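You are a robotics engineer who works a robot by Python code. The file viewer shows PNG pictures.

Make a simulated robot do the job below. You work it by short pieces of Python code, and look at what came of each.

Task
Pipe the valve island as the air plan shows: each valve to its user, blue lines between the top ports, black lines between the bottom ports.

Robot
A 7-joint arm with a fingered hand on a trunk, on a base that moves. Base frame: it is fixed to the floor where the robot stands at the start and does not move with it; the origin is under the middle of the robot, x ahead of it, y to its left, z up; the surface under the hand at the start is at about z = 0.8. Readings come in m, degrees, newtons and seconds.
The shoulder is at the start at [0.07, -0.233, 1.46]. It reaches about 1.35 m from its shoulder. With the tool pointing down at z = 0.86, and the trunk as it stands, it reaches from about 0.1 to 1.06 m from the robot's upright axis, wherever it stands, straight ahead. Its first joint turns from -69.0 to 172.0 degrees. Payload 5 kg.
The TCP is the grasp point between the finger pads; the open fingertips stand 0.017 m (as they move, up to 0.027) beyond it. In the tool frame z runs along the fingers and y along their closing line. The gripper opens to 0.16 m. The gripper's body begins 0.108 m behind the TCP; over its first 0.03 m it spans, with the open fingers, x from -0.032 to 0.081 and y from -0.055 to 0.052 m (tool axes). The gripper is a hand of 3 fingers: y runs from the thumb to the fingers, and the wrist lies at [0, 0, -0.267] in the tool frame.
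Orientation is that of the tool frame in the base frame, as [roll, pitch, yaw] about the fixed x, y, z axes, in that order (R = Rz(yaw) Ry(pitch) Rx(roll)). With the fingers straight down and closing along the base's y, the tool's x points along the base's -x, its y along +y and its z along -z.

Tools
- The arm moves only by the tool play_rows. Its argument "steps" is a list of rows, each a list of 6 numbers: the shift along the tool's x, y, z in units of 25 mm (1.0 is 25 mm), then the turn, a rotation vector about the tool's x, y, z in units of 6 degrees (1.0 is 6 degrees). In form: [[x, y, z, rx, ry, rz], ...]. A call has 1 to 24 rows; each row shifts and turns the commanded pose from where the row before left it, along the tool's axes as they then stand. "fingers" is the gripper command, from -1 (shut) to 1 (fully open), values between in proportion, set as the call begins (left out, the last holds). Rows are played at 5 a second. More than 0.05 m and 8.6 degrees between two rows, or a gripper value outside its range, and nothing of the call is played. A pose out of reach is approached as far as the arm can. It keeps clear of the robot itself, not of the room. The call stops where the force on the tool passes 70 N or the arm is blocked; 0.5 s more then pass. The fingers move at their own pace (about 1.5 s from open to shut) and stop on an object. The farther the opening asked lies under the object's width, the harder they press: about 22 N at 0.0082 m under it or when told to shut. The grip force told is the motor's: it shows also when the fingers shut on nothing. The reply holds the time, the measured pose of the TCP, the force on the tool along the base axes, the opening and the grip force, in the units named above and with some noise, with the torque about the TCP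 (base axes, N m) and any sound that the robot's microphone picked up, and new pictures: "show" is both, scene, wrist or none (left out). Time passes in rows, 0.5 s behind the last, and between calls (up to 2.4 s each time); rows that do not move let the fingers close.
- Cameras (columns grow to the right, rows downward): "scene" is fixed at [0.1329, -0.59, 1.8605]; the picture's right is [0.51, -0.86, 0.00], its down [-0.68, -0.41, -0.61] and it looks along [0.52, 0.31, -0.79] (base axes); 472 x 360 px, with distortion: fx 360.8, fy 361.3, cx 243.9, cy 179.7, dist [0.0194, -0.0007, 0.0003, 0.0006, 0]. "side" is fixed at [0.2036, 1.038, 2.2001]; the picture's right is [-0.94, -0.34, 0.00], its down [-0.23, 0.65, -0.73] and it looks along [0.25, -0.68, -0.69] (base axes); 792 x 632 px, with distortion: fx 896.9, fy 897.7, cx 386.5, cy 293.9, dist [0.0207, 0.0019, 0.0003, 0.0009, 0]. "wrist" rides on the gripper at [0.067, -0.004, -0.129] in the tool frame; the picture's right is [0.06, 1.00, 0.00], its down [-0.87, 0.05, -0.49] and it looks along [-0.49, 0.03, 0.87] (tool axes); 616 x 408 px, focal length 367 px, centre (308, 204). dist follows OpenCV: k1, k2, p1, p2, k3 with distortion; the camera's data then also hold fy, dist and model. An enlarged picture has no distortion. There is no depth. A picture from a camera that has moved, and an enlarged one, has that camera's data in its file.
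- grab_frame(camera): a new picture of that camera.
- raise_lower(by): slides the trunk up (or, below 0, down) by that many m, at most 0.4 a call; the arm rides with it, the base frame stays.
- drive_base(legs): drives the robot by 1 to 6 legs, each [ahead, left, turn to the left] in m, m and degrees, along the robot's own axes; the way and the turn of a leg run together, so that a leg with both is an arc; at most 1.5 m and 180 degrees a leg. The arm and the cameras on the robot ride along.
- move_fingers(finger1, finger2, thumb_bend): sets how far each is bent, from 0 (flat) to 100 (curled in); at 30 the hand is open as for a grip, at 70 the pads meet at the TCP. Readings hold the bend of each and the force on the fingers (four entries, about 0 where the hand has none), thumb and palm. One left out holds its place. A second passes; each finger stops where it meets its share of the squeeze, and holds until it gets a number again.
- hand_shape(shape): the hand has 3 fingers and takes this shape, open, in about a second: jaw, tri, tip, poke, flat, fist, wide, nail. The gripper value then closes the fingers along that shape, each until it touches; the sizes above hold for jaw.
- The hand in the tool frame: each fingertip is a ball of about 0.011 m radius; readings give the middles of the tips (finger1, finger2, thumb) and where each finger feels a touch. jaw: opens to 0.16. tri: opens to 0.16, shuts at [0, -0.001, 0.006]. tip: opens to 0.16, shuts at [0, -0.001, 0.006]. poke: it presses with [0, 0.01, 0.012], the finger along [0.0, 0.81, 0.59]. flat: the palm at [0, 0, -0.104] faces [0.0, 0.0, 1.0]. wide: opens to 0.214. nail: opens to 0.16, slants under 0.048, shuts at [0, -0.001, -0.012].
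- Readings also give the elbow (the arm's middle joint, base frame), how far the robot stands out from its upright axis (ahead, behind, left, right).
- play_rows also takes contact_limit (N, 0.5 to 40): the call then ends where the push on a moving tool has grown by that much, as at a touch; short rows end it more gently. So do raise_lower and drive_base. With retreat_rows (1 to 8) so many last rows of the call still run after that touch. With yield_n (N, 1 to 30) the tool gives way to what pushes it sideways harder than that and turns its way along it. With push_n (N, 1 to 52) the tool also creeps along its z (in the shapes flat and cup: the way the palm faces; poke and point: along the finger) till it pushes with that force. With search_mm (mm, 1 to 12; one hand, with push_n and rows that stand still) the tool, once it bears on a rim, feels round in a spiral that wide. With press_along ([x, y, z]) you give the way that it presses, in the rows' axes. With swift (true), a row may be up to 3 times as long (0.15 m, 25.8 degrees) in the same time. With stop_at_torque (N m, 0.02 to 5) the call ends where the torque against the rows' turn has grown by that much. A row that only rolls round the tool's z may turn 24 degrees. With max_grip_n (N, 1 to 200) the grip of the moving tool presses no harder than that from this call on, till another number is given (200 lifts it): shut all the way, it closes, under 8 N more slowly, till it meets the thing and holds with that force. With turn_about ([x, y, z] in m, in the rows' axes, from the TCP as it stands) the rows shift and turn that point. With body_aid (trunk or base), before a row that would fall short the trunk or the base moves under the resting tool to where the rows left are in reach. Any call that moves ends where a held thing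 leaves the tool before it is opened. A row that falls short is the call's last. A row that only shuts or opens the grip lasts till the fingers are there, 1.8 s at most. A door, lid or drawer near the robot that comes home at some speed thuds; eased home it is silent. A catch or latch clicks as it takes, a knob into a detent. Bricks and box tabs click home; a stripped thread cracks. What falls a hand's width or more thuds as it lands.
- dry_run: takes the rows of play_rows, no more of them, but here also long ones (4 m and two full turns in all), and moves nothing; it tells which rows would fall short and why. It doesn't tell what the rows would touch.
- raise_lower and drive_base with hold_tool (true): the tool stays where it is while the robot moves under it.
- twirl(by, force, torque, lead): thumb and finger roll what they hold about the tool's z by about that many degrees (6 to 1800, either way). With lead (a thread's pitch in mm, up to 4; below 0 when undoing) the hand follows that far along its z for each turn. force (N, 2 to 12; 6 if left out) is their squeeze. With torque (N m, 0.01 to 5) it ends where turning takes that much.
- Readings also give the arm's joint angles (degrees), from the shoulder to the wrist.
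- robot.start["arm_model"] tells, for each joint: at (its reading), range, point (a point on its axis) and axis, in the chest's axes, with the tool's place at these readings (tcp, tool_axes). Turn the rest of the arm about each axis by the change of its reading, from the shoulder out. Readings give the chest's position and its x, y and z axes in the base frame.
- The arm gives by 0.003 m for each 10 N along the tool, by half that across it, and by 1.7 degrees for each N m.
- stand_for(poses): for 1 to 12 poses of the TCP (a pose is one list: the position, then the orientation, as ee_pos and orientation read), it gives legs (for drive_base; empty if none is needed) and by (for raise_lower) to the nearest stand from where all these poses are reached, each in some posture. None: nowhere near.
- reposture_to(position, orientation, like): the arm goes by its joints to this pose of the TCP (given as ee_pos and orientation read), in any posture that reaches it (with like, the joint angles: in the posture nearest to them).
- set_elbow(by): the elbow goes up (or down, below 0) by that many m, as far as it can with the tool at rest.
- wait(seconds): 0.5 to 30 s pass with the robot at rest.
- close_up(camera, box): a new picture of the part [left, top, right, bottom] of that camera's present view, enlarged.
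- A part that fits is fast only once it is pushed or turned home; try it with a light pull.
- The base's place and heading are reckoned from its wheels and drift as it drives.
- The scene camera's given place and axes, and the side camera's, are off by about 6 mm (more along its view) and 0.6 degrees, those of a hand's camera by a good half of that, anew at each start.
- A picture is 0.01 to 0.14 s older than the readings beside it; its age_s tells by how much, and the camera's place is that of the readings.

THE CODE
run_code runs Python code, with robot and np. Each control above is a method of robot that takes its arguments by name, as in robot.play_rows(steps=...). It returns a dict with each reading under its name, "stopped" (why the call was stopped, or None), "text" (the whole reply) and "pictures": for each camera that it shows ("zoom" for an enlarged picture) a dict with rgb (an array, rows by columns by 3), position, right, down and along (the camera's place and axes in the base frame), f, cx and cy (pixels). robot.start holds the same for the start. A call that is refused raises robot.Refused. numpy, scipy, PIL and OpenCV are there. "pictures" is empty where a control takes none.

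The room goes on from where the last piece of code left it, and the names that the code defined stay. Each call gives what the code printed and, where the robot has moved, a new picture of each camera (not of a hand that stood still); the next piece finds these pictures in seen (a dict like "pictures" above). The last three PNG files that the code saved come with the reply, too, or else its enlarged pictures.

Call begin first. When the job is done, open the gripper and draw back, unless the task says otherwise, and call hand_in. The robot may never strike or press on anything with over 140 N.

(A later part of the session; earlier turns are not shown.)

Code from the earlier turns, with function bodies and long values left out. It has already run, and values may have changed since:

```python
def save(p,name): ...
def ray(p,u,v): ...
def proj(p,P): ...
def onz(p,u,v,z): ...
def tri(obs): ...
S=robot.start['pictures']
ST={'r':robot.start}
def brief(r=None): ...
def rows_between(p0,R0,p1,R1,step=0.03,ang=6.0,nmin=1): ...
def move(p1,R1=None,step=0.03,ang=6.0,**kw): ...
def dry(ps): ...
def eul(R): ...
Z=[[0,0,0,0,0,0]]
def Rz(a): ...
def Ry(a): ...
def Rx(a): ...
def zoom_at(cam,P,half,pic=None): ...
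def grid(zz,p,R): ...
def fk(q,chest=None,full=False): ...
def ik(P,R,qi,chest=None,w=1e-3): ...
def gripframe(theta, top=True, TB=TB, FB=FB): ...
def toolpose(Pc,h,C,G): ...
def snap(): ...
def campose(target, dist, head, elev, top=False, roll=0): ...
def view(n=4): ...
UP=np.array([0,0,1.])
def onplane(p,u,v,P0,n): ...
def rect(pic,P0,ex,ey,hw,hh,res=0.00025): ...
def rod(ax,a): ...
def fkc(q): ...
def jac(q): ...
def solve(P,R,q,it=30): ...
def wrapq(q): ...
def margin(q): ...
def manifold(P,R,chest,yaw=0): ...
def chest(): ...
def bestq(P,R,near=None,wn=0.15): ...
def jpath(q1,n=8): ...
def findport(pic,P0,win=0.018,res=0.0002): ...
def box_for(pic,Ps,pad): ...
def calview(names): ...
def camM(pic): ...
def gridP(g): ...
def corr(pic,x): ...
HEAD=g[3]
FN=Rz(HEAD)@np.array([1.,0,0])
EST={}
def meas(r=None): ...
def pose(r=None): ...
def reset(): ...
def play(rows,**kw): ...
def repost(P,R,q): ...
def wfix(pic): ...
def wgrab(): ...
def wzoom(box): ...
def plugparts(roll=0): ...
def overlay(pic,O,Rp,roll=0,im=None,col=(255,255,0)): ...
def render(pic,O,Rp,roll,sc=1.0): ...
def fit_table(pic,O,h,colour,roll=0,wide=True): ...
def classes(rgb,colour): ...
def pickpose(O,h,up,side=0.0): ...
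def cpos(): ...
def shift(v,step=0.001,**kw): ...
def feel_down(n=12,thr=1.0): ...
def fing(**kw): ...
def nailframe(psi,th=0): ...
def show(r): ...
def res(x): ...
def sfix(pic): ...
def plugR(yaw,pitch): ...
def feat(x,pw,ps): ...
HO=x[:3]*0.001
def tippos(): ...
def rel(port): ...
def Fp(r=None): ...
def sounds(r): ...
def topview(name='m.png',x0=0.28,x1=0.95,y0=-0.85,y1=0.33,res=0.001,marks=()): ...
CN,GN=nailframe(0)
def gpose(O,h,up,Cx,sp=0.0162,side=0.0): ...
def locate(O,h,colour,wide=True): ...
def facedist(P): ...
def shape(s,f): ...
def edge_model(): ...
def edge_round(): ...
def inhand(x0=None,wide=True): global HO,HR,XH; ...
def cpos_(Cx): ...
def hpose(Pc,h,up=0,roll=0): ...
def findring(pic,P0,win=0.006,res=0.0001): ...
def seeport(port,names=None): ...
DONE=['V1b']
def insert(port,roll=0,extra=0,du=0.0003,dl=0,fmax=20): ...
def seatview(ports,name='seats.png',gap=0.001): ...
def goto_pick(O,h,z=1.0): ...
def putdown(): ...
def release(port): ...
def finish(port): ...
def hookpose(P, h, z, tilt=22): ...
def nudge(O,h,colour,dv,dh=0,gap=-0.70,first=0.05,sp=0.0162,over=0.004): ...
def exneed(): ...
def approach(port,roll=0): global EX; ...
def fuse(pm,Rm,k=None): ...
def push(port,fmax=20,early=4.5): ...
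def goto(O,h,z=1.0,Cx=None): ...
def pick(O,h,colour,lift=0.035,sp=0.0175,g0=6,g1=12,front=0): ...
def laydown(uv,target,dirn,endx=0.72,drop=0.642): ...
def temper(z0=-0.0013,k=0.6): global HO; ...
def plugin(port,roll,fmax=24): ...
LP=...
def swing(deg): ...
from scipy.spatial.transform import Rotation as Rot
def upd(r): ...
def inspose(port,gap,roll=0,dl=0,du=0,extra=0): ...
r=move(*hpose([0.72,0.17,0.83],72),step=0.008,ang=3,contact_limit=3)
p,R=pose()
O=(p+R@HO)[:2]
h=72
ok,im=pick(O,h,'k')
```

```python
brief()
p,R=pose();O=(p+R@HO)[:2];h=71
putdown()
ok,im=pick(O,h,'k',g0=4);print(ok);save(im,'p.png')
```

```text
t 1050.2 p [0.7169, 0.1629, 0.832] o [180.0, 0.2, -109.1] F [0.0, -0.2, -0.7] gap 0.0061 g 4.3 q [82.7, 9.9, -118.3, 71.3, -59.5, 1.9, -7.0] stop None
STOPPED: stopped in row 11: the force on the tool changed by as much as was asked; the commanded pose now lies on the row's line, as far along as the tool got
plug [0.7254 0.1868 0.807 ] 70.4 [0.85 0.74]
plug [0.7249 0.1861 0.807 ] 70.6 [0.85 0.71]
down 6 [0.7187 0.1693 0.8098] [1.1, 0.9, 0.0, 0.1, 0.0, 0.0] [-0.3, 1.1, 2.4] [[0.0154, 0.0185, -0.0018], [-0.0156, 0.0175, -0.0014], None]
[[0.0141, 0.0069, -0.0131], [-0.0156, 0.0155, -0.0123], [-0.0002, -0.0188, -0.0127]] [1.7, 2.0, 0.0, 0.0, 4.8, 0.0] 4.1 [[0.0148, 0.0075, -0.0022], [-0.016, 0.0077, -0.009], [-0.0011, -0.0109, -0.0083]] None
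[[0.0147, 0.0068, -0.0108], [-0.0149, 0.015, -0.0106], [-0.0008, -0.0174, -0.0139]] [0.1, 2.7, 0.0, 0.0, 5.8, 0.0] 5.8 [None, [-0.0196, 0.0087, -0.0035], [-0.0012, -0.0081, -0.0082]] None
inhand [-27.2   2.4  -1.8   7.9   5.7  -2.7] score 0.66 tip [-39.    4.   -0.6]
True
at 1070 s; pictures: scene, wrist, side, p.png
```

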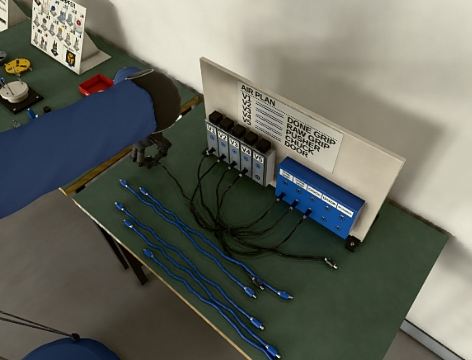

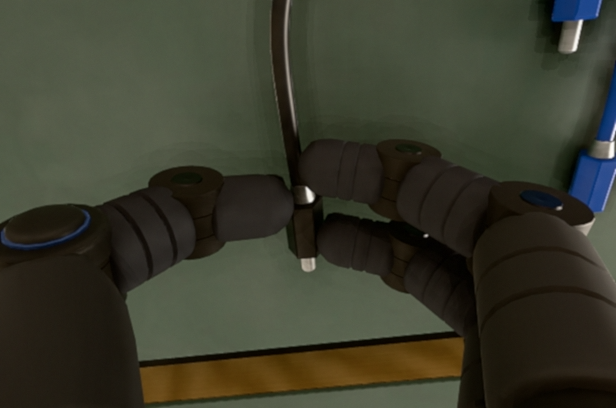

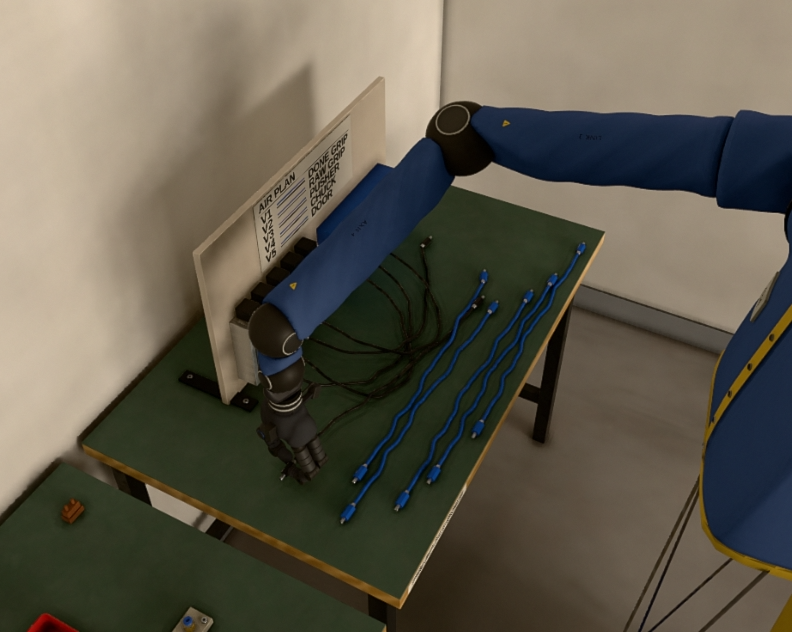

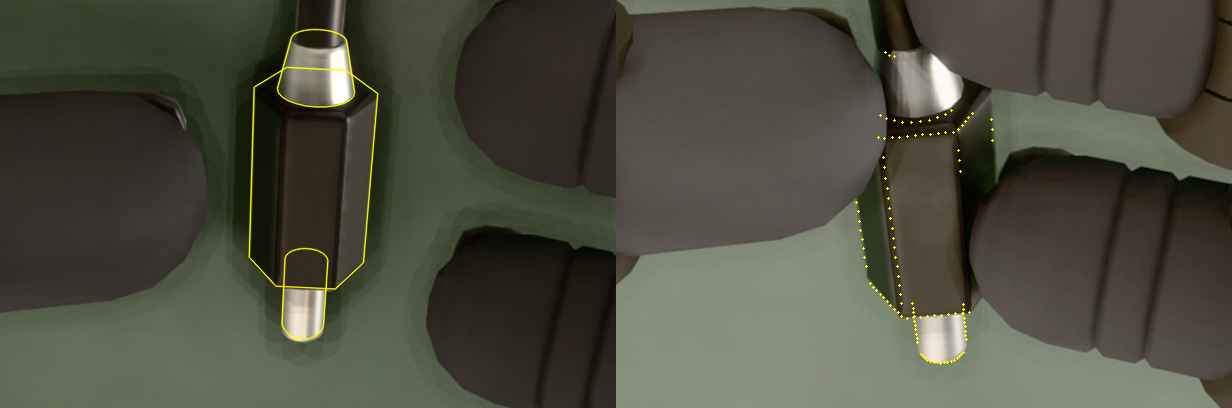

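```python
def pick(O,h,colour,lift=0.035,sp=0.0168,g0=6,g1=12,front=0):
    EST['lock']=False
    P,R=gpose(O,h,0.055,CN,sp-front);r=move(P,R)
    shape('nail',-0.68)
    O,h,im,sc=locate(O,h,colour)
    P,R=gpose(O,h,0.024,CN,sp-front);r=move(P,R,step=0.015)
    if front:
        P,R=gpose(O,h,0.012,CN,sp-front);r=move(P,R,step=0.006)
        P,R=gpose(O,h,0.012,CN,sp);r=move(P,R,step=0.006)
    O,h,im,sc=locate(O,h,colour,False)
    if min(sc)<0.4: print('bad fit');return False,im
    P,R=gpose(O,h,0.009,CN,sp);r=move(P,R,step=0.005)
    feel_down(thr=0.6)
    if cpos_(CN)[2]>0.8135: print('too high');return False,im
    if sum(ST['r']['finger forces'])>2.6: shift(UP*0.0007)
    r=play(Z*10,fingers=-1,max_grip_n=g0,push_n=3);show(r)
    r=shift(UP*0.016,step=0.004)
    if r['stopped']: return False,im
    r=play(Z*6,fingers=-1,max_grip_n=g1)
    r=shift(UP*(lift-0.016)+Rz(h)[:,0]*front,step=0.008);show(r)
    if r['stopped'] or max(r['finger forces'])<2: return False,im
    return True,np.hstack([im,inhand()])
p,R=pose();O=(p+R@HO)[:2];h=68
putdown()
ok,im=pick(O,h,'k');print(ok);save(im,'p.png')
```

```text
STOPPED: stopped in row 6: the force on the tool changed by as much as was asked; the commanded pose now lies on the row's line, as far along as the tool got
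plug [0.724  0.1879 0.807 ] 71.9 [0.86 0.75]
plug [0.7248 0.1878 0.807 ] 72.0 [0.84 0.72]
down 8 [0.7197 0.1714 0.8098] [1.7, 0.0, 0.1, 0.1, 2.0, 0.0] [-0.9, 0.2, 3.8] [[0.0158, 0.0178, -0.0018], None, [0.0, -0.0248, -0.0012]]
[[0.0153, 0.0066, -0.0115], [-0.0153, 0.0156, -0.0114], [0.0005, -0.0186, -0.0126]] [1.0, 2.4, 0.0, 0.1, 5.5, 0.1] 5.5 [[0.015, 0.0075, -0.0012], [-0.0162, 0.0085, -0.0078], [0.0009, -0.0098, -0.0086]] None
[[0.0155, 0.0067, -0.0109], [-0.0153, 0.0135, -0.0117], [0.0004, -0.0158, -0.0141]] [0.0, 4.7, 0.0, 0.1, 11.1, 0.0] 11.9 [None, [-0.0188, 0.0068, -0.0042], [0.0008, -0.0079, -0.0067]] None
inhand [-24.5   1.   -2.4   4.    5.   -3.8] score 0.66 tip [-36.5   1.8  -1.3]
True
at 1092 s; pictures: scene, wrist, side, p.png
```

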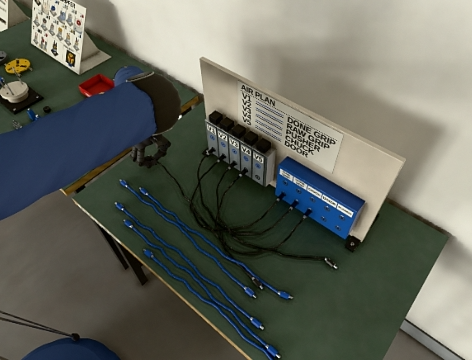

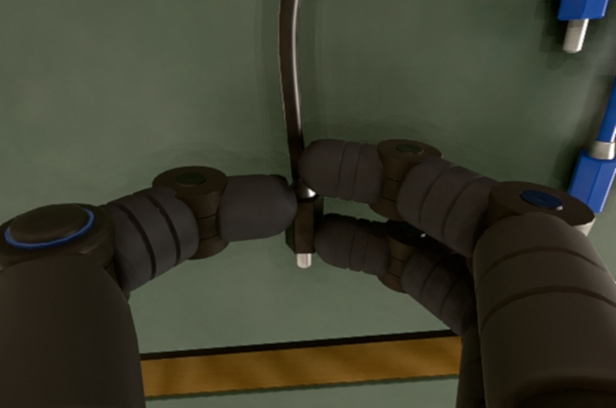

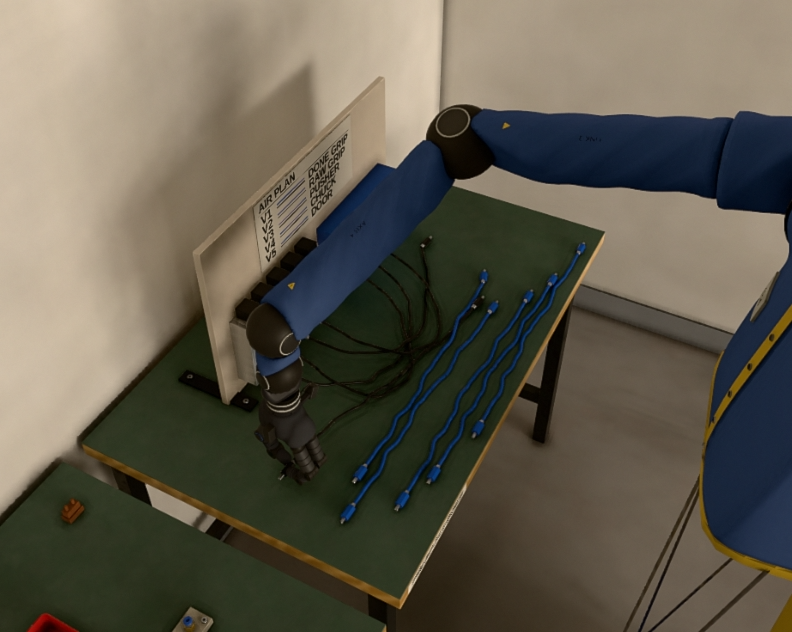

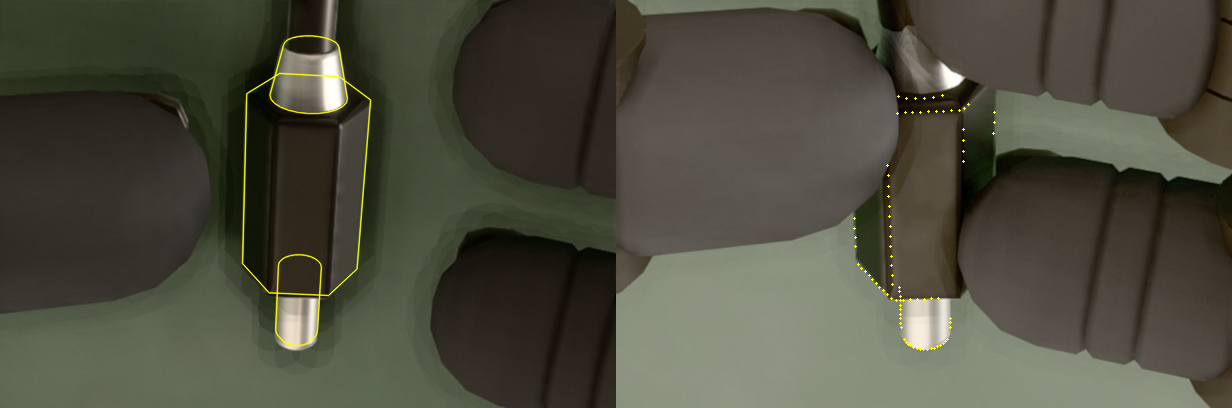

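```python
for ps in LP[:3]:
    r=move(*ps,step=0.015,ang=4,contact_limit=4);brief()
    if r['stopped']: break
```

```text
t 1096.1 p [0.7387, 0.2618, 0.8481] o [-179.7, -0.1, -102.2] F [-0.9, -0.1, 0.0] gap 0.002 g 12.0 q [81.2, 0.2, -115.2, 59.9, -63.6, 3.7, -14.8] stop None
t 1105.1 p [0.7175, 0.3593, 1.0346] o [-179.8, 19.7, -120.1] F [-0.3, -0.3, -1.2] gap 0.0019 g 11.8 q [86.8, 9.7, -100.7, 83.3, -59.2, -6.9, 12.4] stop None
t 1116.2 p [0.7021, 0.3449, 1.2858] o [-179.9, 44.8, -155.0] F [0.5, 0.0, -1.2] gap 0.0016 g 12.2 q [97.5, 14.9, -91.6, 108.1, -69.8, -34.7, 63.5] stop None
at 1116 s; pictures: scene, wrist, side
```

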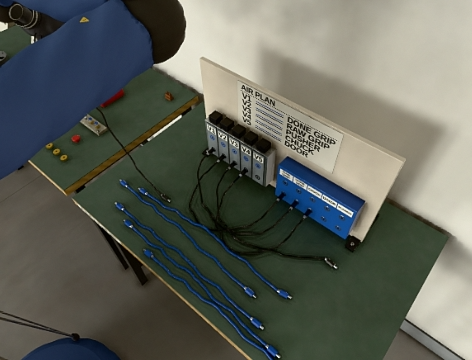

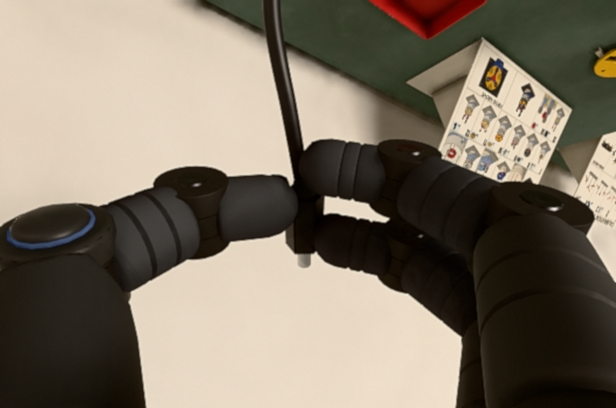

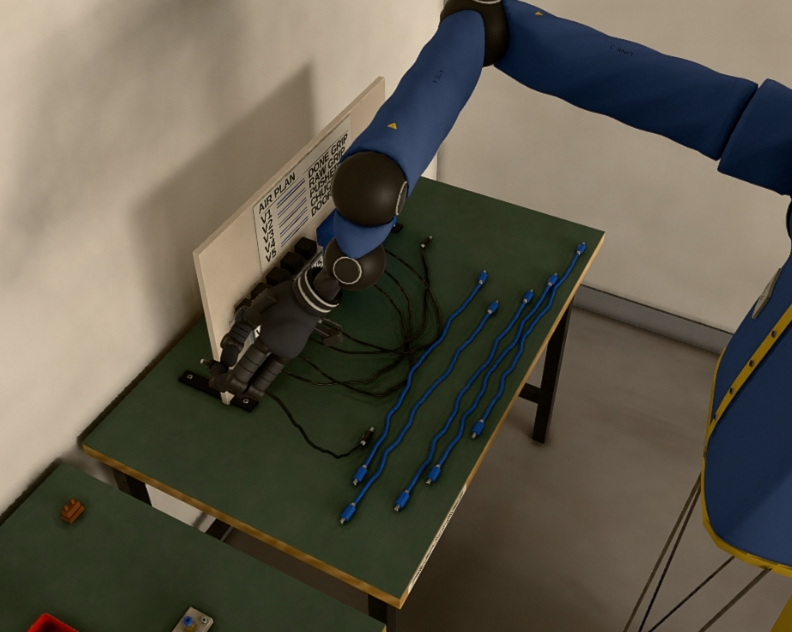

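```python
for ps in LP[3:]+[hpose([0.63,-0.52,1.55],HEAD,65)]:
    r=move(*ps,step=0.015,ang=4);brief()
    if r['stopped']: break
upd(robot.wait(seconds=2))
S['side']=robot.grab_frame(camera='side')['pictures']['side']
```

```text
t 1119.8 p [0.7064, 0.1799, 1.4355] o [-179.9, 60.1, 171.9] F [-1.0, -0.1, -0.7] gap 0.0015 g 11.3 q [136.7, 5.0, -124.0, 118.0, -71.6, -25.1, 117.9] stop None
t 1122.0 p [0.6858, 0.1202, 1.537] o [-179.9, 64.8, 171.9] F [0.0, -0.5, 0.2] gap 0.0013 g 12.0 q [144.8, 12.4, -122.6, 122.9, -72.8, -24.1, 114.2] stop None
t 1132.1 p [0.6351, -0.5196, 1.5367] o [-179.9, 64.8, 171.9] F [0.6, 0.7, -0.9] gap 0.0012 g 11.7 q [142.3, 92.1, -111.8, 117.2, -61.5, -21.7, 25.0] stop None
at 1134 s; pictures: scene, wrist, side
```

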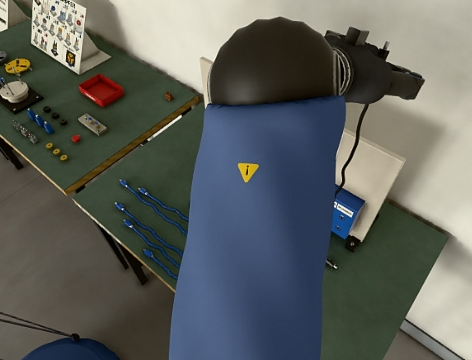

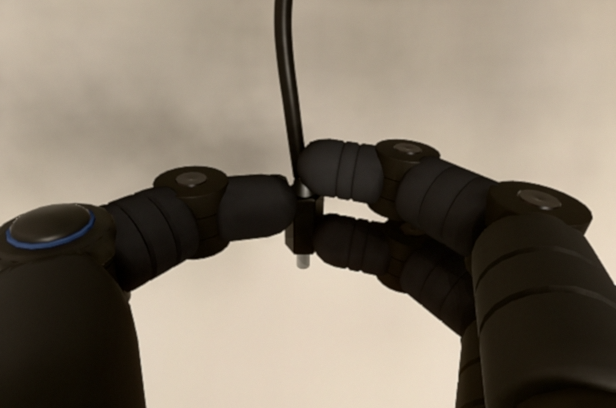

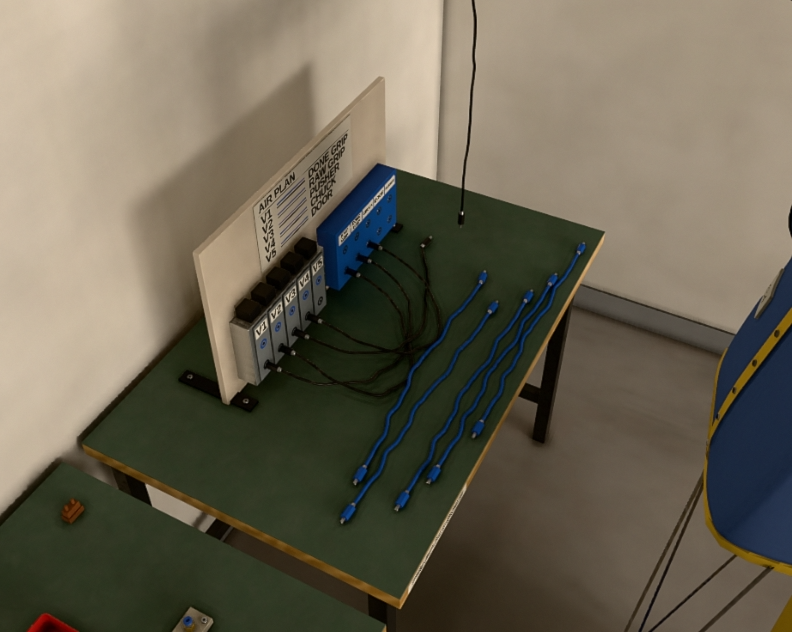

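```python
laydown((460,227),(0.58,-0.70),+1)
r=move(*hpose([0.72,-0.21,1.02],HEAD,15,15),step=0.015,ang=4);brief()
im=approach('V5b',26);save(im,'a.png')
```

```text
tip [ 0.6009 -0.5269  0.9076] [ 0.6296 -0.5197  1.5496]
t 1150.1 p [0.6532, -0.394, 1.1615] o [-179.8, 39.8, 171.6] F [0.3, 0.2, -0.9] gap 0.0008 g 11.8 q [116.7, 77.7, -126.0, 118.3, -49.5, -28.3, 39.7] stop None
t 1154.1 p [0.717, -0.206, 1.0076] o [165.1, 15.1, 171.9] F [-0.6, 0.1, -1.8] gap 0.0008 g 12.2 q [98.7, 54.7, -121.1, 99.7, -44.7, -1.8, 50.1] stop None
[[0.0148, 0.0068, -0.01], [-0.0156, 0.0135, -0.012], [-0.0006, -0.0152, -0.0126]] [0.0, 5.4, 0.0, 0.1, 13.1, 0.0] 11.4 [None, [-0.0166, 0.0058, -0.0043], [0.0012, -0.0066, -0.0059]] None
inhand [-24.5   0.5  -3.2   2.4   3.1  -3.6] score 0.73 tip [-36.5   1.   -2.6]
t 1158.6 p [0.7643, -0.2124, 0.8703] o [153.6, 3.9, 169.0] F [-0.2, -0.1, 0.5] gap 0.0008 g 11.8 q [83.8, 46.8, -119.3, 75.1, -34.7, 20.2, 45.5] stop None
seen {'V5b': 0.72} corr [-0.4 -0.2 -0.6] rel [-22.2  -0.1  -0.1]
at 1159 s; pictures: scene, wrist, side, a.png
```

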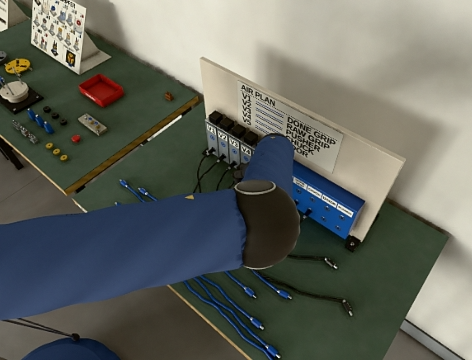

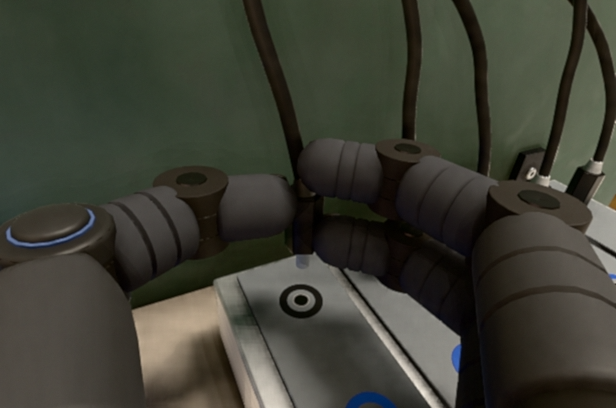

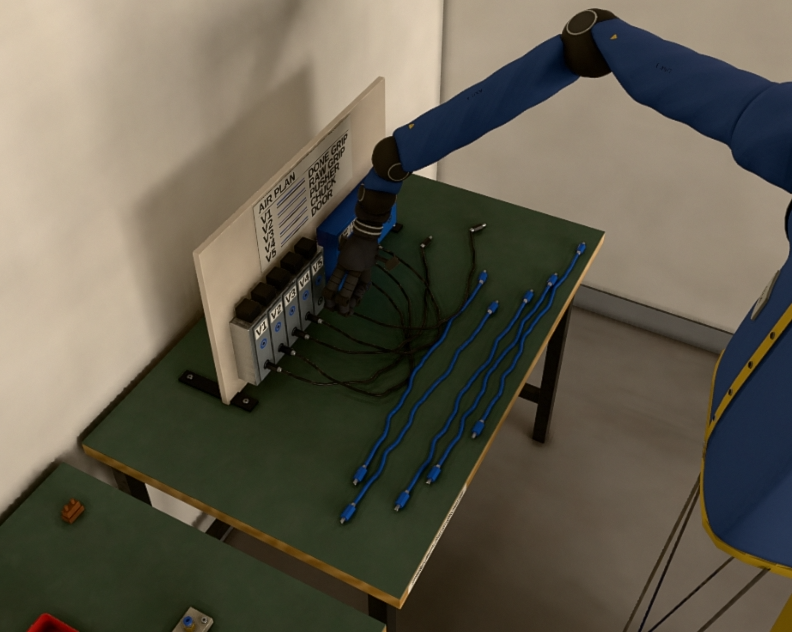

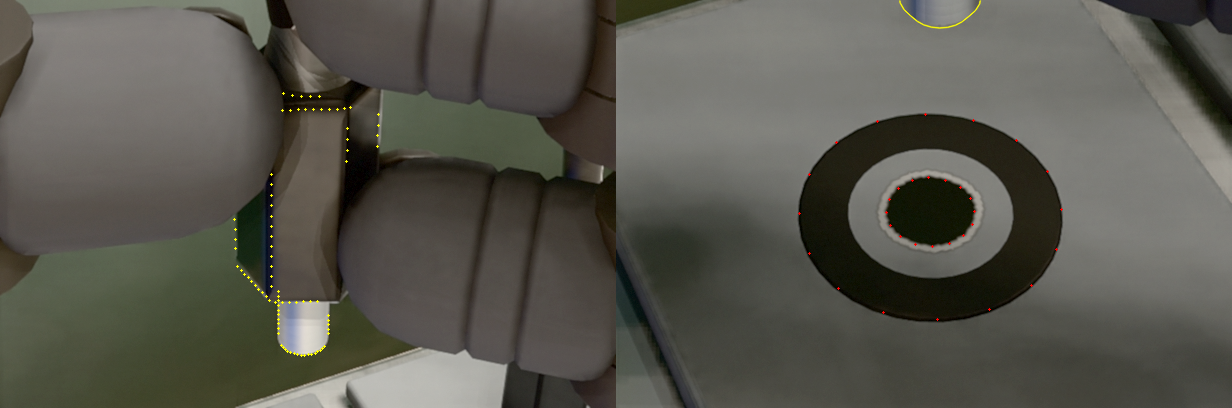

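```python
ok=plugin('V5b',26);print(ok,DONE)
if ok: topview()
```

```text
tempered 0.8
seen {'V5b': 0.71} corr [0.1 0.1 0.2] rel [-11.9   0.1   0.2]
-0:-0,-1,1 1:-1,0,-1 2:0,-0,-1 3:-1,-0,-0 4:-2,1,-0 5:-3,1,-0 6:-2,0,-0 7:-5,1,0 8:-5,1,0 9:-7,1,1 10:-7,1,-1 11:-9,2,-0 12:-11,1,-1 13:-10,2,0 14:-12,2,-0 15:-14,2,2 16:-15,1,1 17:-16,1,2 18:-20,0,2 19:-20,0,1 20:-23,1,3 21:-22,2,-0
[0.2, 11.6, 0.1, 0.0, 14.4, 0.0] [-0.06, -0.11, 0.01] [[0.0046, 0.0042, -0.0095], [-0.019, 0.0069, -0.0038], [0.0025, -0.0063, -0.006]] [21.   0.8  1.5]
False ['V1b', 'U1b', 'V2b', 'U2b', 'V3b', 'V4b', 'U3b']
at 1171 s; pictures: scene, wrist, side, fail.png
```

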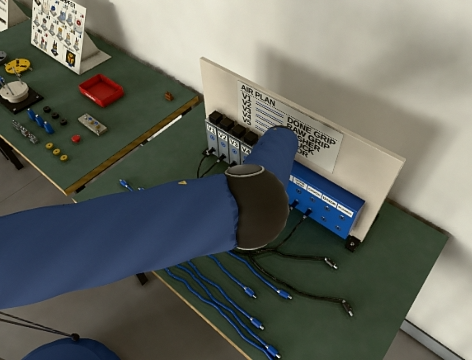

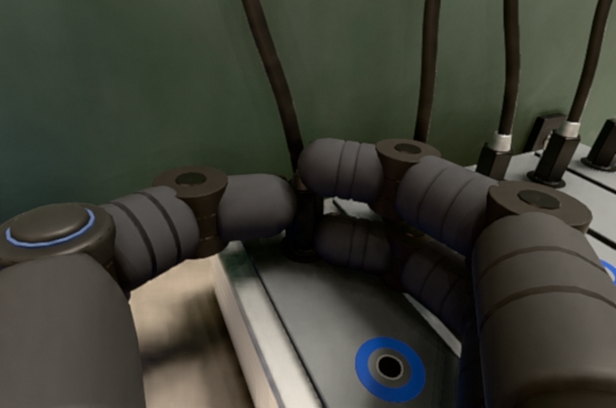

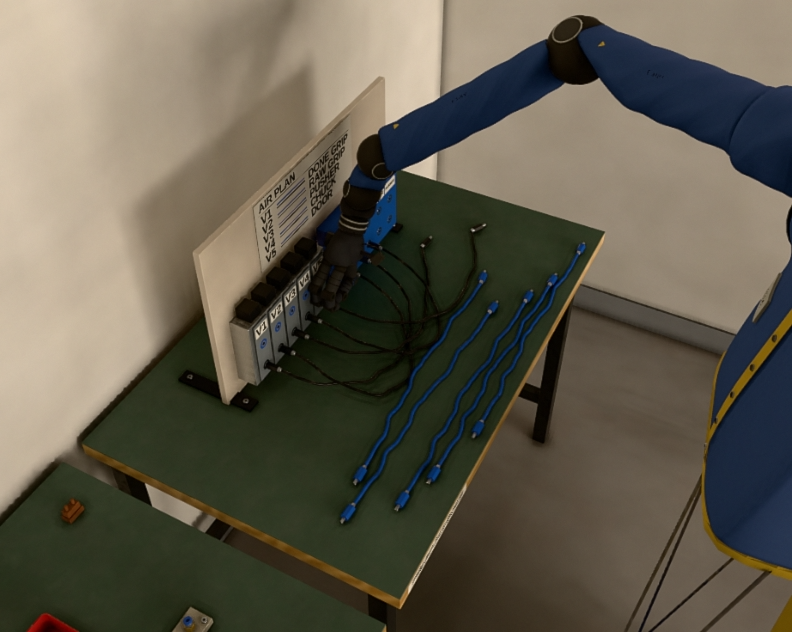

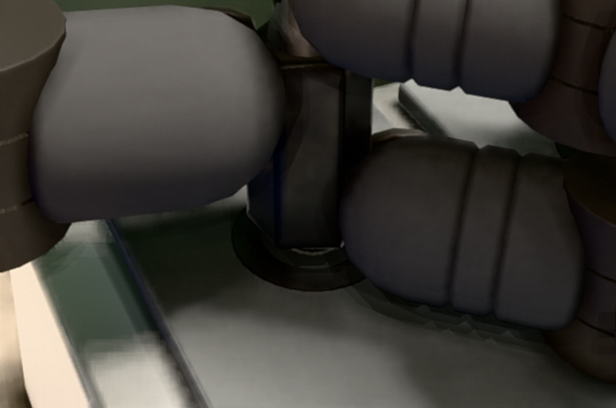

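```python
def tilt(axis,deg):
    p,R=pose();c=p+R@np.array([-0.022,0,-0.003])
    ax={'yaw':-R[:,2],'pitch':R[:,1],'roll':-R[:,0]}[axis]
    Q=Rot.from_rotvec(ax*np.radians(deg)).as_matrix()
    r=move(c+Q@(p-c),Q@R,step=0.002,ang=1);print(axis,deg,Fp(),r['finger forces'],r['ft_torque']);return any('snap' in s for s in sounds(r))
r=shift(-FN*0.002,step=0.002);print(Fp(),r['finger forces'],r.get('touch'),rel('V5b'))
ok=False
for ax,d in (('yaw',2),('yaw',-4),('yaw',2),('pitch',-2),('pitch',2)):
    ok=tilt(ax,d)
    if ok: break
print(ok)
im=wzoom([240,172,368,300])['rgb'];save((255*(im/255.)**0.55).astype(np.uint8),'fail.png')
```

```text
[-18.8   1.4  -0.7] [0.4, 11.1, 0.0, 0.0, 14.5, 0.1] [None, [-0.0197, 0.0068, -0.0039], [0.002, -0.007, -0.0066]] [19.   0.8  1.5]
yaw 2 [-16.8   0.4  -1. ] [0.2, 7.2, 0.0, 0.0, 14.0, 0.1] [0.05, 0.05, -0.09]
yaw -4 [-20.4   0.1   0.5] [0.0, 22.7, 0.0, 0.0, 15.4, 0.0] [-0.16, -0.57, 0.46]
yaw 2 [-20.1   1.8   0.2] [0.0, 11.7, 0.0, 0.0, 13.8, 0.0] [-0.02, -0.17, 0.11]
pitch -2 [-19.5  -0.5   2.4] [0.1, 11.4, 0.0, 0.1, 15.2, 0.1] [-0.03, -0.04, 0.06]
pitch 2 [-17.5   0.1   0.3] [0.1, 14.0, 0.0, 0.1, 15.8, 0.0] [-0.06, -0.23, 0.14]
False
at 1175 s; pictures: scene, wrist, side, fail.png
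```

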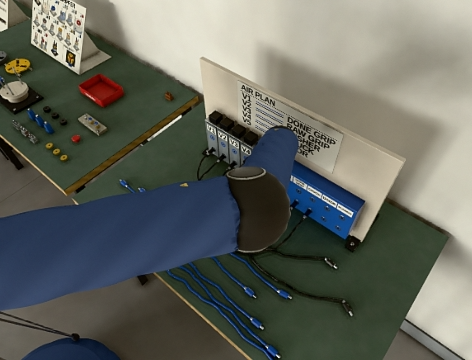

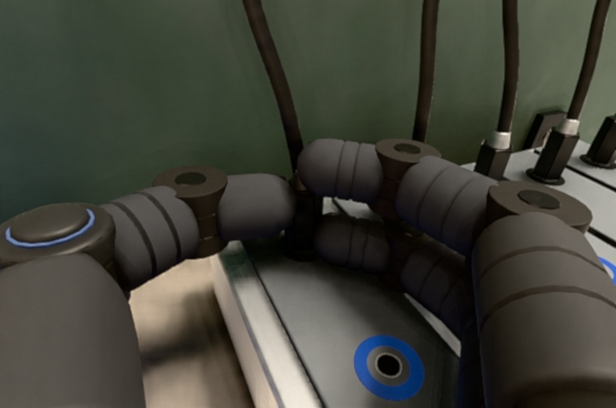

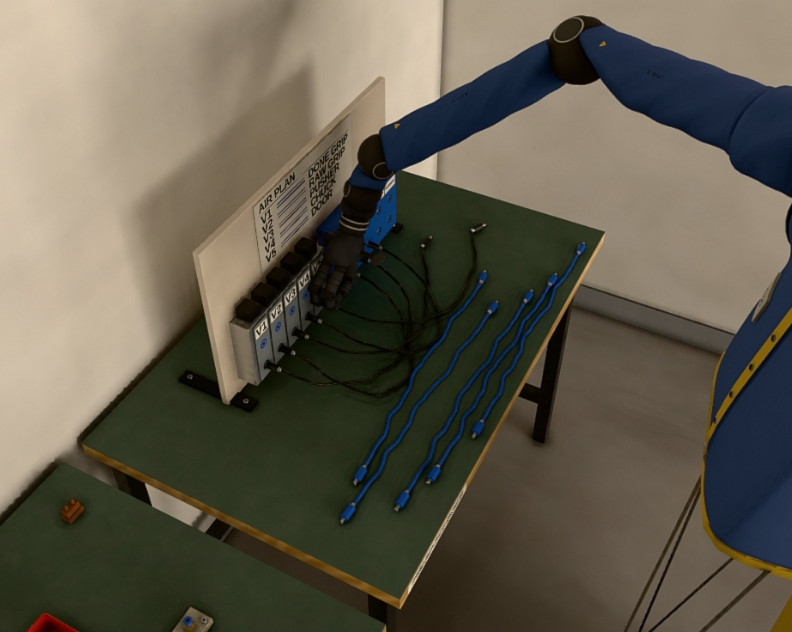

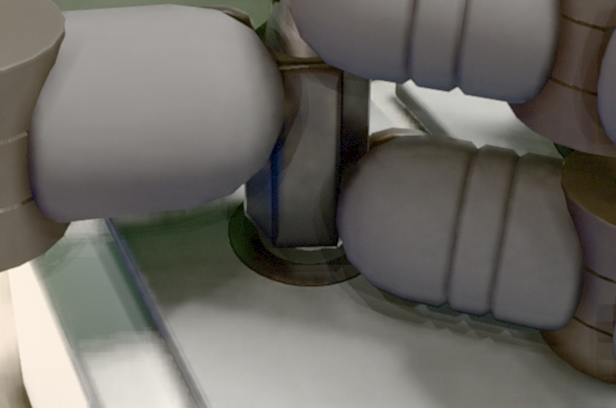

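```python
ok=tilt('yaw',3.5)
if not ok: ok=push('V5b',29,0)  if False else push('V5b',29,99)
print(ok)
im=wzoom([240,172,368,300])['rgb'];save((255*(im/255.)**0.55).astype(np.uint8),'fail.png')
```

```text
yaw 3.5 [-17.3   0.3   0.9] [0.2, 6.9, 0.0, 0.0, 13.7, 0.0] [-0.04, 0.04, -0.12]
SOUND ['heard: snap']
20:-17,2,1 21:-20,2,3 22:-22,1,-0 23:-24,-1,1 24:-25,1,1 25:-28,-0,2 26:-28,-0,1['heard: snap']
[0.7, 20.0, 0.1, 0.0, 13.9, 0.1] [-0.04, -0.33, 0.15] [[0.0061, 0.0043, -0.0093], [-0.0218, 0.0116, -0.0082], [0.002, -0.0063, -0.0053]] [25.9  1.9  2.8]
True
at 1178 s; pictures: scene, wrist, side, fail.png
```

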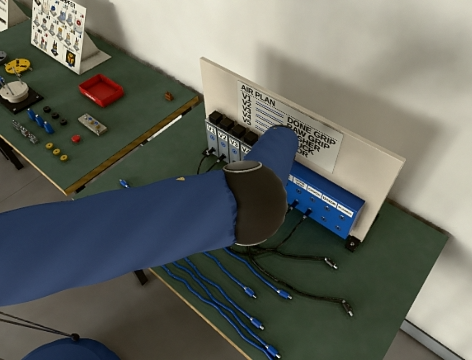

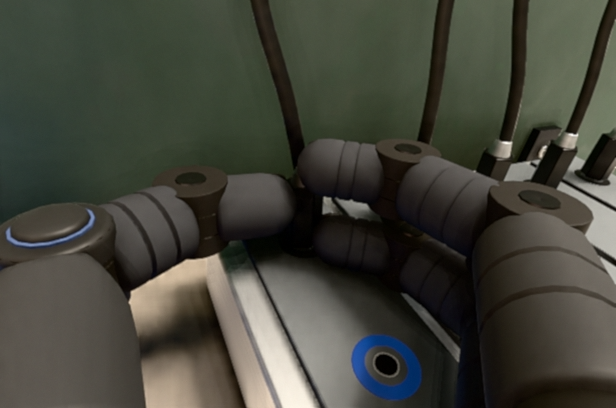

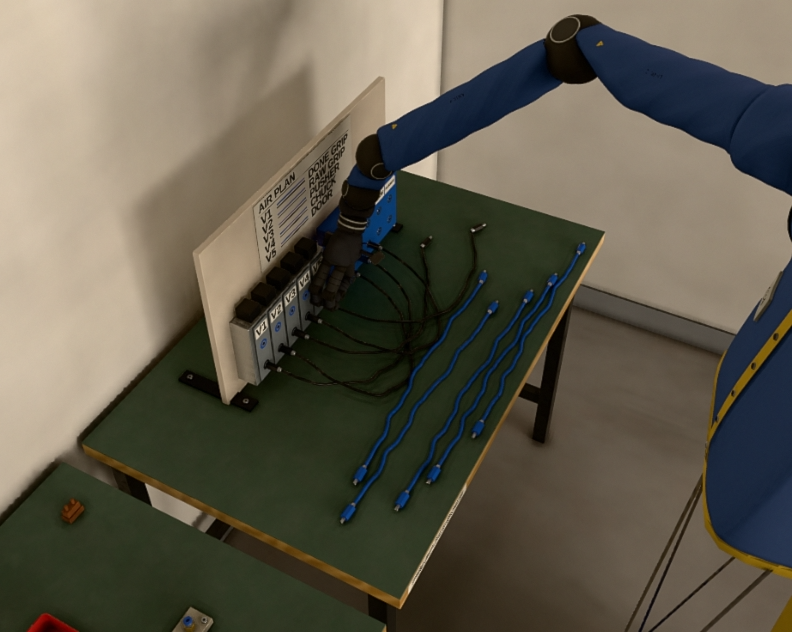

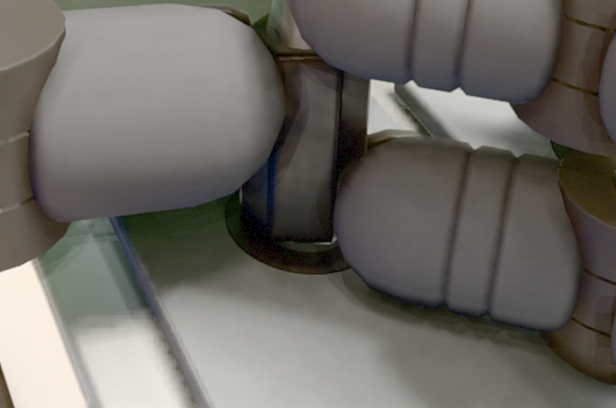

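```python
r=shift(-FN*0.005,step=0.002)
ok=finish('V5b');print(ok,DONE)
if ok: seatview(['V3b','V4b','V5b']);topview()
```

```text
pull [-12.6, -13.1, -9.4, -6.8, -3.4, -0.8, 1.0, 3.0, 5.6] True []
seat [14.4  2.7  2. ] [ 2.   0.5 -1.3]
[0.0, 0.1, 0.0, 0.1, 0.0, 0.1] [ 0.1  0.3 -0.5] []
[ 0.4 -0.8 -0.9] []
True ['V1b', 'U1b', 'V2b', 'U2b', 'V3b', 'V4b', 'U3b', 'V5b']
at 1189 s; pictures: scene, wrist, side, seats.png, m.png
```

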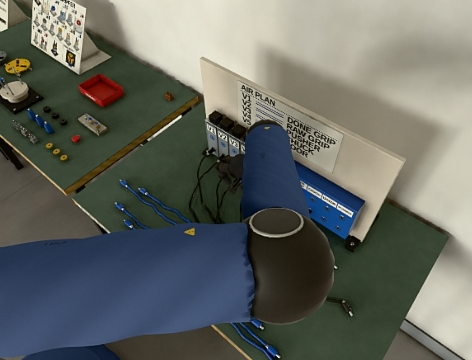

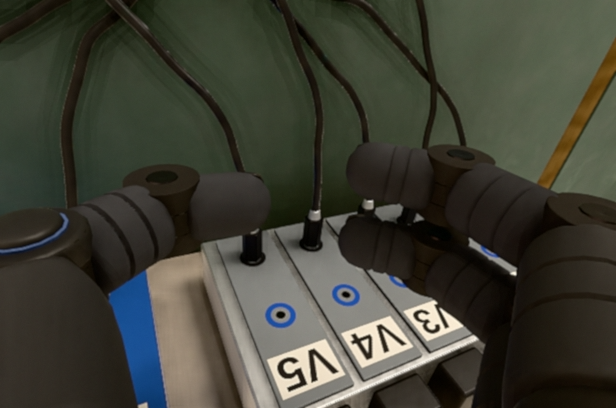

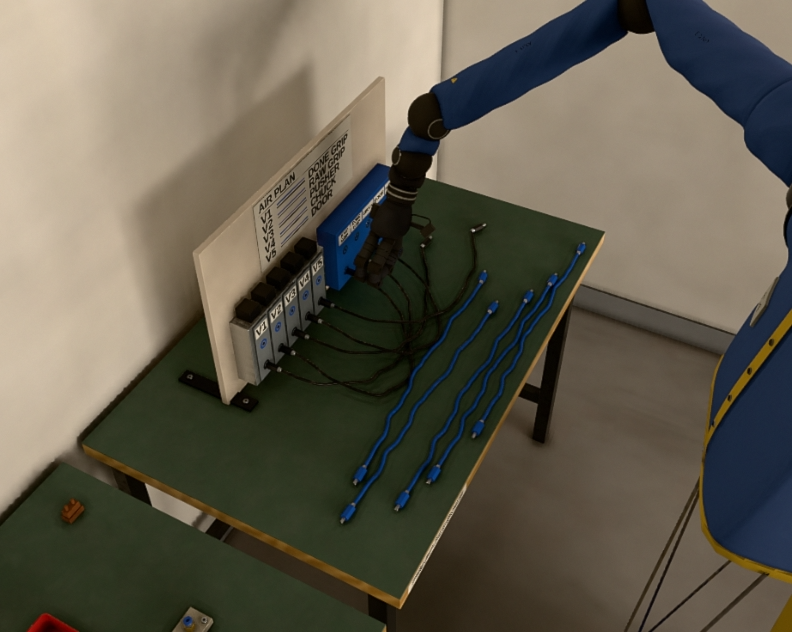

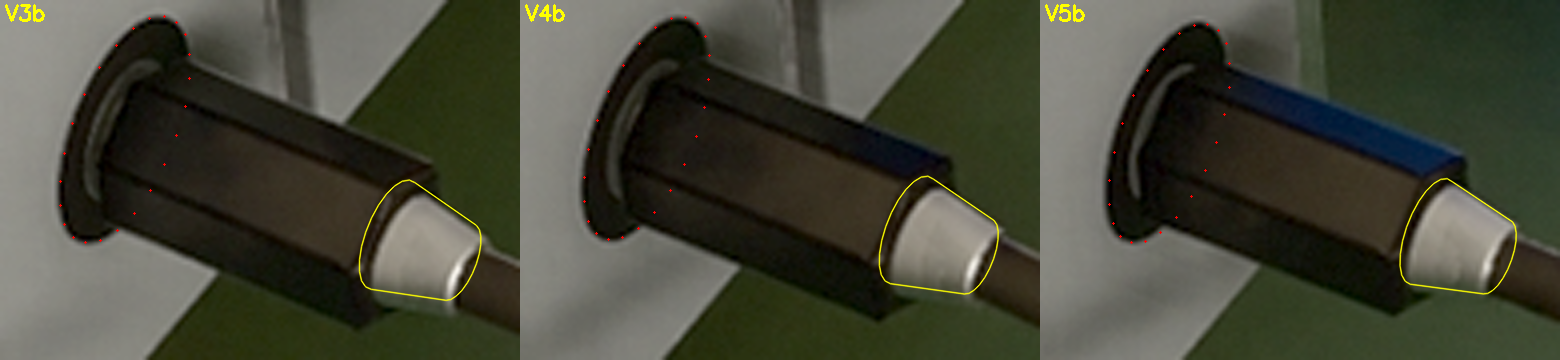

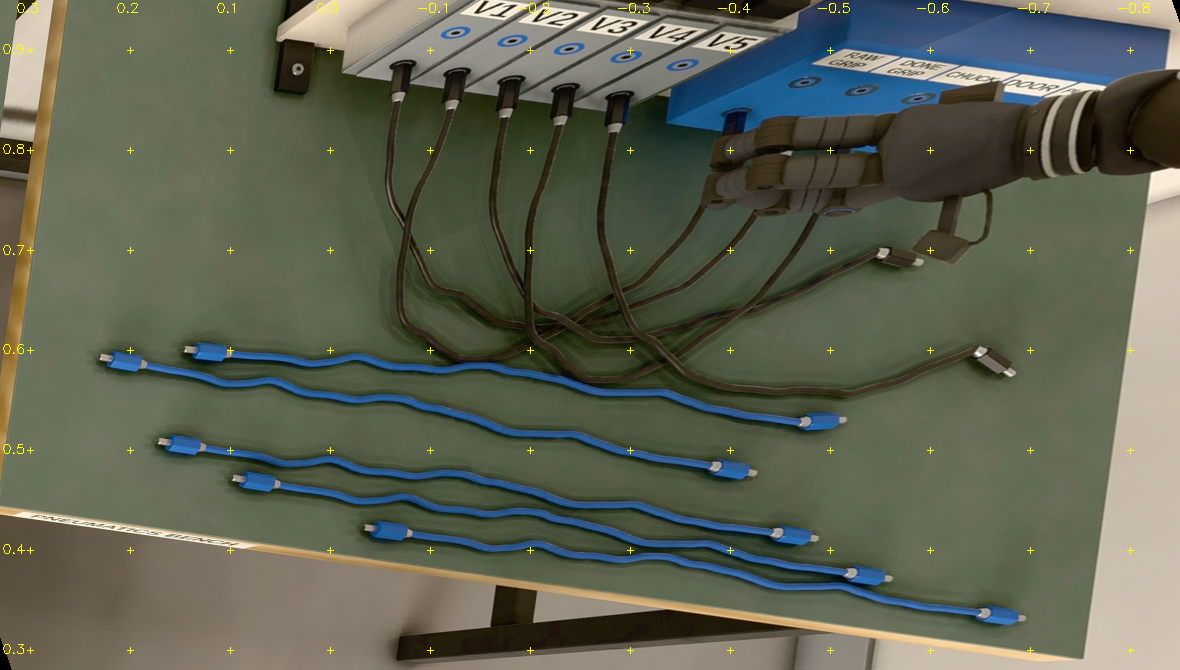

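```python
p,R=pose();move([0.64,-0.25,1.03],R)
O=np.array([0.580,-0.672]);h=-125
goto(O,h,1.0)
O,h,im=nudge(O,h,'k',(0.026,-0.005),dh=45,sp=0.008)
save(im,'n.png');print(O,h)
```

```text
[99.0, 68.2, -122.6, 71.1, -67.9, 10.6, 129.3] [ 0.  0. -0.]
plug [ 0.5819 -0.6699  0.807 ] -124.1 [0.87 0.78]
F [0.4, -0.4, -0.4] [0.1, 0.0, 0.0, 0.1, 0.0, 0.0]
plug [ 0.6053 -0.6755  0.807 ] -85.0 [0.79 0.78]
[ 0.6053 -0.6755  0.807 ] -84.99962601206241
at 1210 s; pictures: scene, wrist, side, n.png
```

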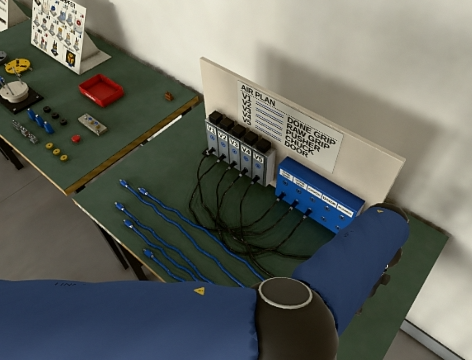

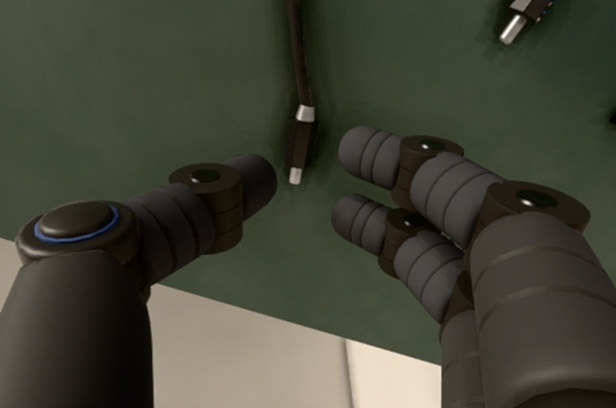

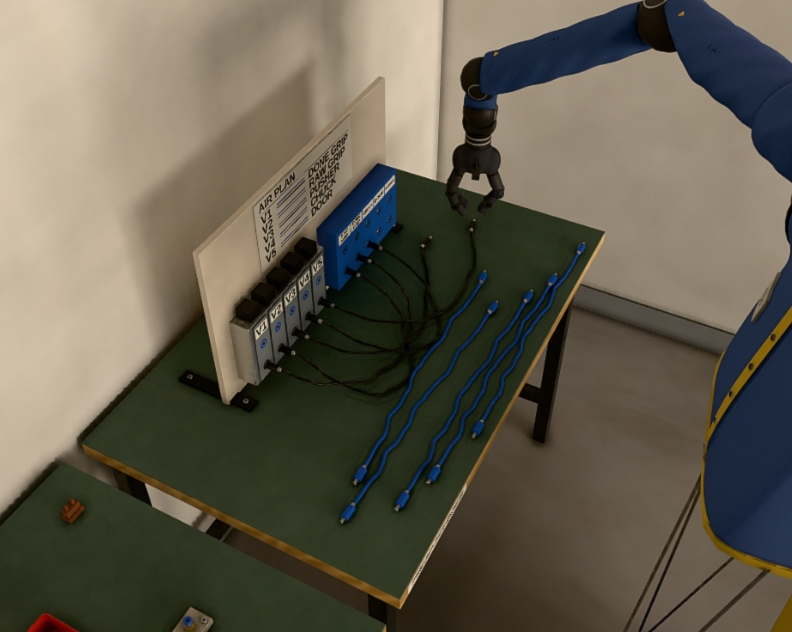

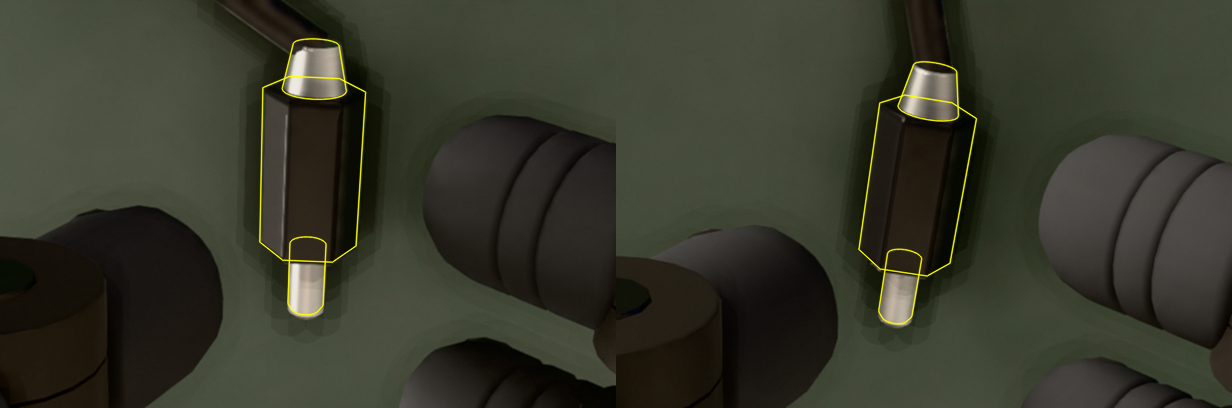

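```python
ok,im=pick(O,h,'k',sp=0.0175);print(ok);save(im,'p.png')
if ok and ST['r']['finger forces'][4]>9:
    for ps in [hpose([0.61,-0.60,0.93],-60),hpose([0.66,-0.49,0.94],HEAD,0,15)]:
        r=move(*ps,step=0.015,ang=4);brief()
    im=approach('U4b',28);save(im,'a.png')
```

```text
plug [ 0.6054 -0.6751  0.807 ] -85.0 [0.8  0.78]
plug [ 0.6049 -0.6741  0.807 ] -85.1 [0.77 0.75]
down 8 [ 0.6041 -0.6571  0.8101] [1.3, 1.1, 0.0, 0.1, 0.9, 0.0] [0.4, -0.8, 3.1] [[0.0168, 0.0198, -0.0016], [-0.0153, 0.0183, -0.0021], [-0.0003, -0.0249, -0.0024]]
[[0.0149, 0.0089, -0.0118], [-0.015, 0.0131, -0.0119], [0.0003, -0.0169, -0.0134]] [0.2, 2.7, 0.1, 0.0, 5.0, 0.0] 5.1 [None, [-0.0142, 0.0069, -0.0079], [-0.0009, -0.0107, -0.0069]] None
[[0.0149, 0.0089, -0.0118], [-0.015, 0.0131, -0.0119], [-0.0003, -0.0165, -0.014]] [0.0, 2.3, 0.0, 0.0, 3.8, 0.1] 4.5 [None, [-0.0139, 0.0055, -0.0094], [-0.0012, -0.0079, -0.0091]] None
inhand [-24.9  -3.2  -0.8  -8.1   8.7  -2.4] score 0.42 tip [-36.6  -4.9   1.1]
True
at 1229 s; pictures: scene, wrist, side, p.png
```

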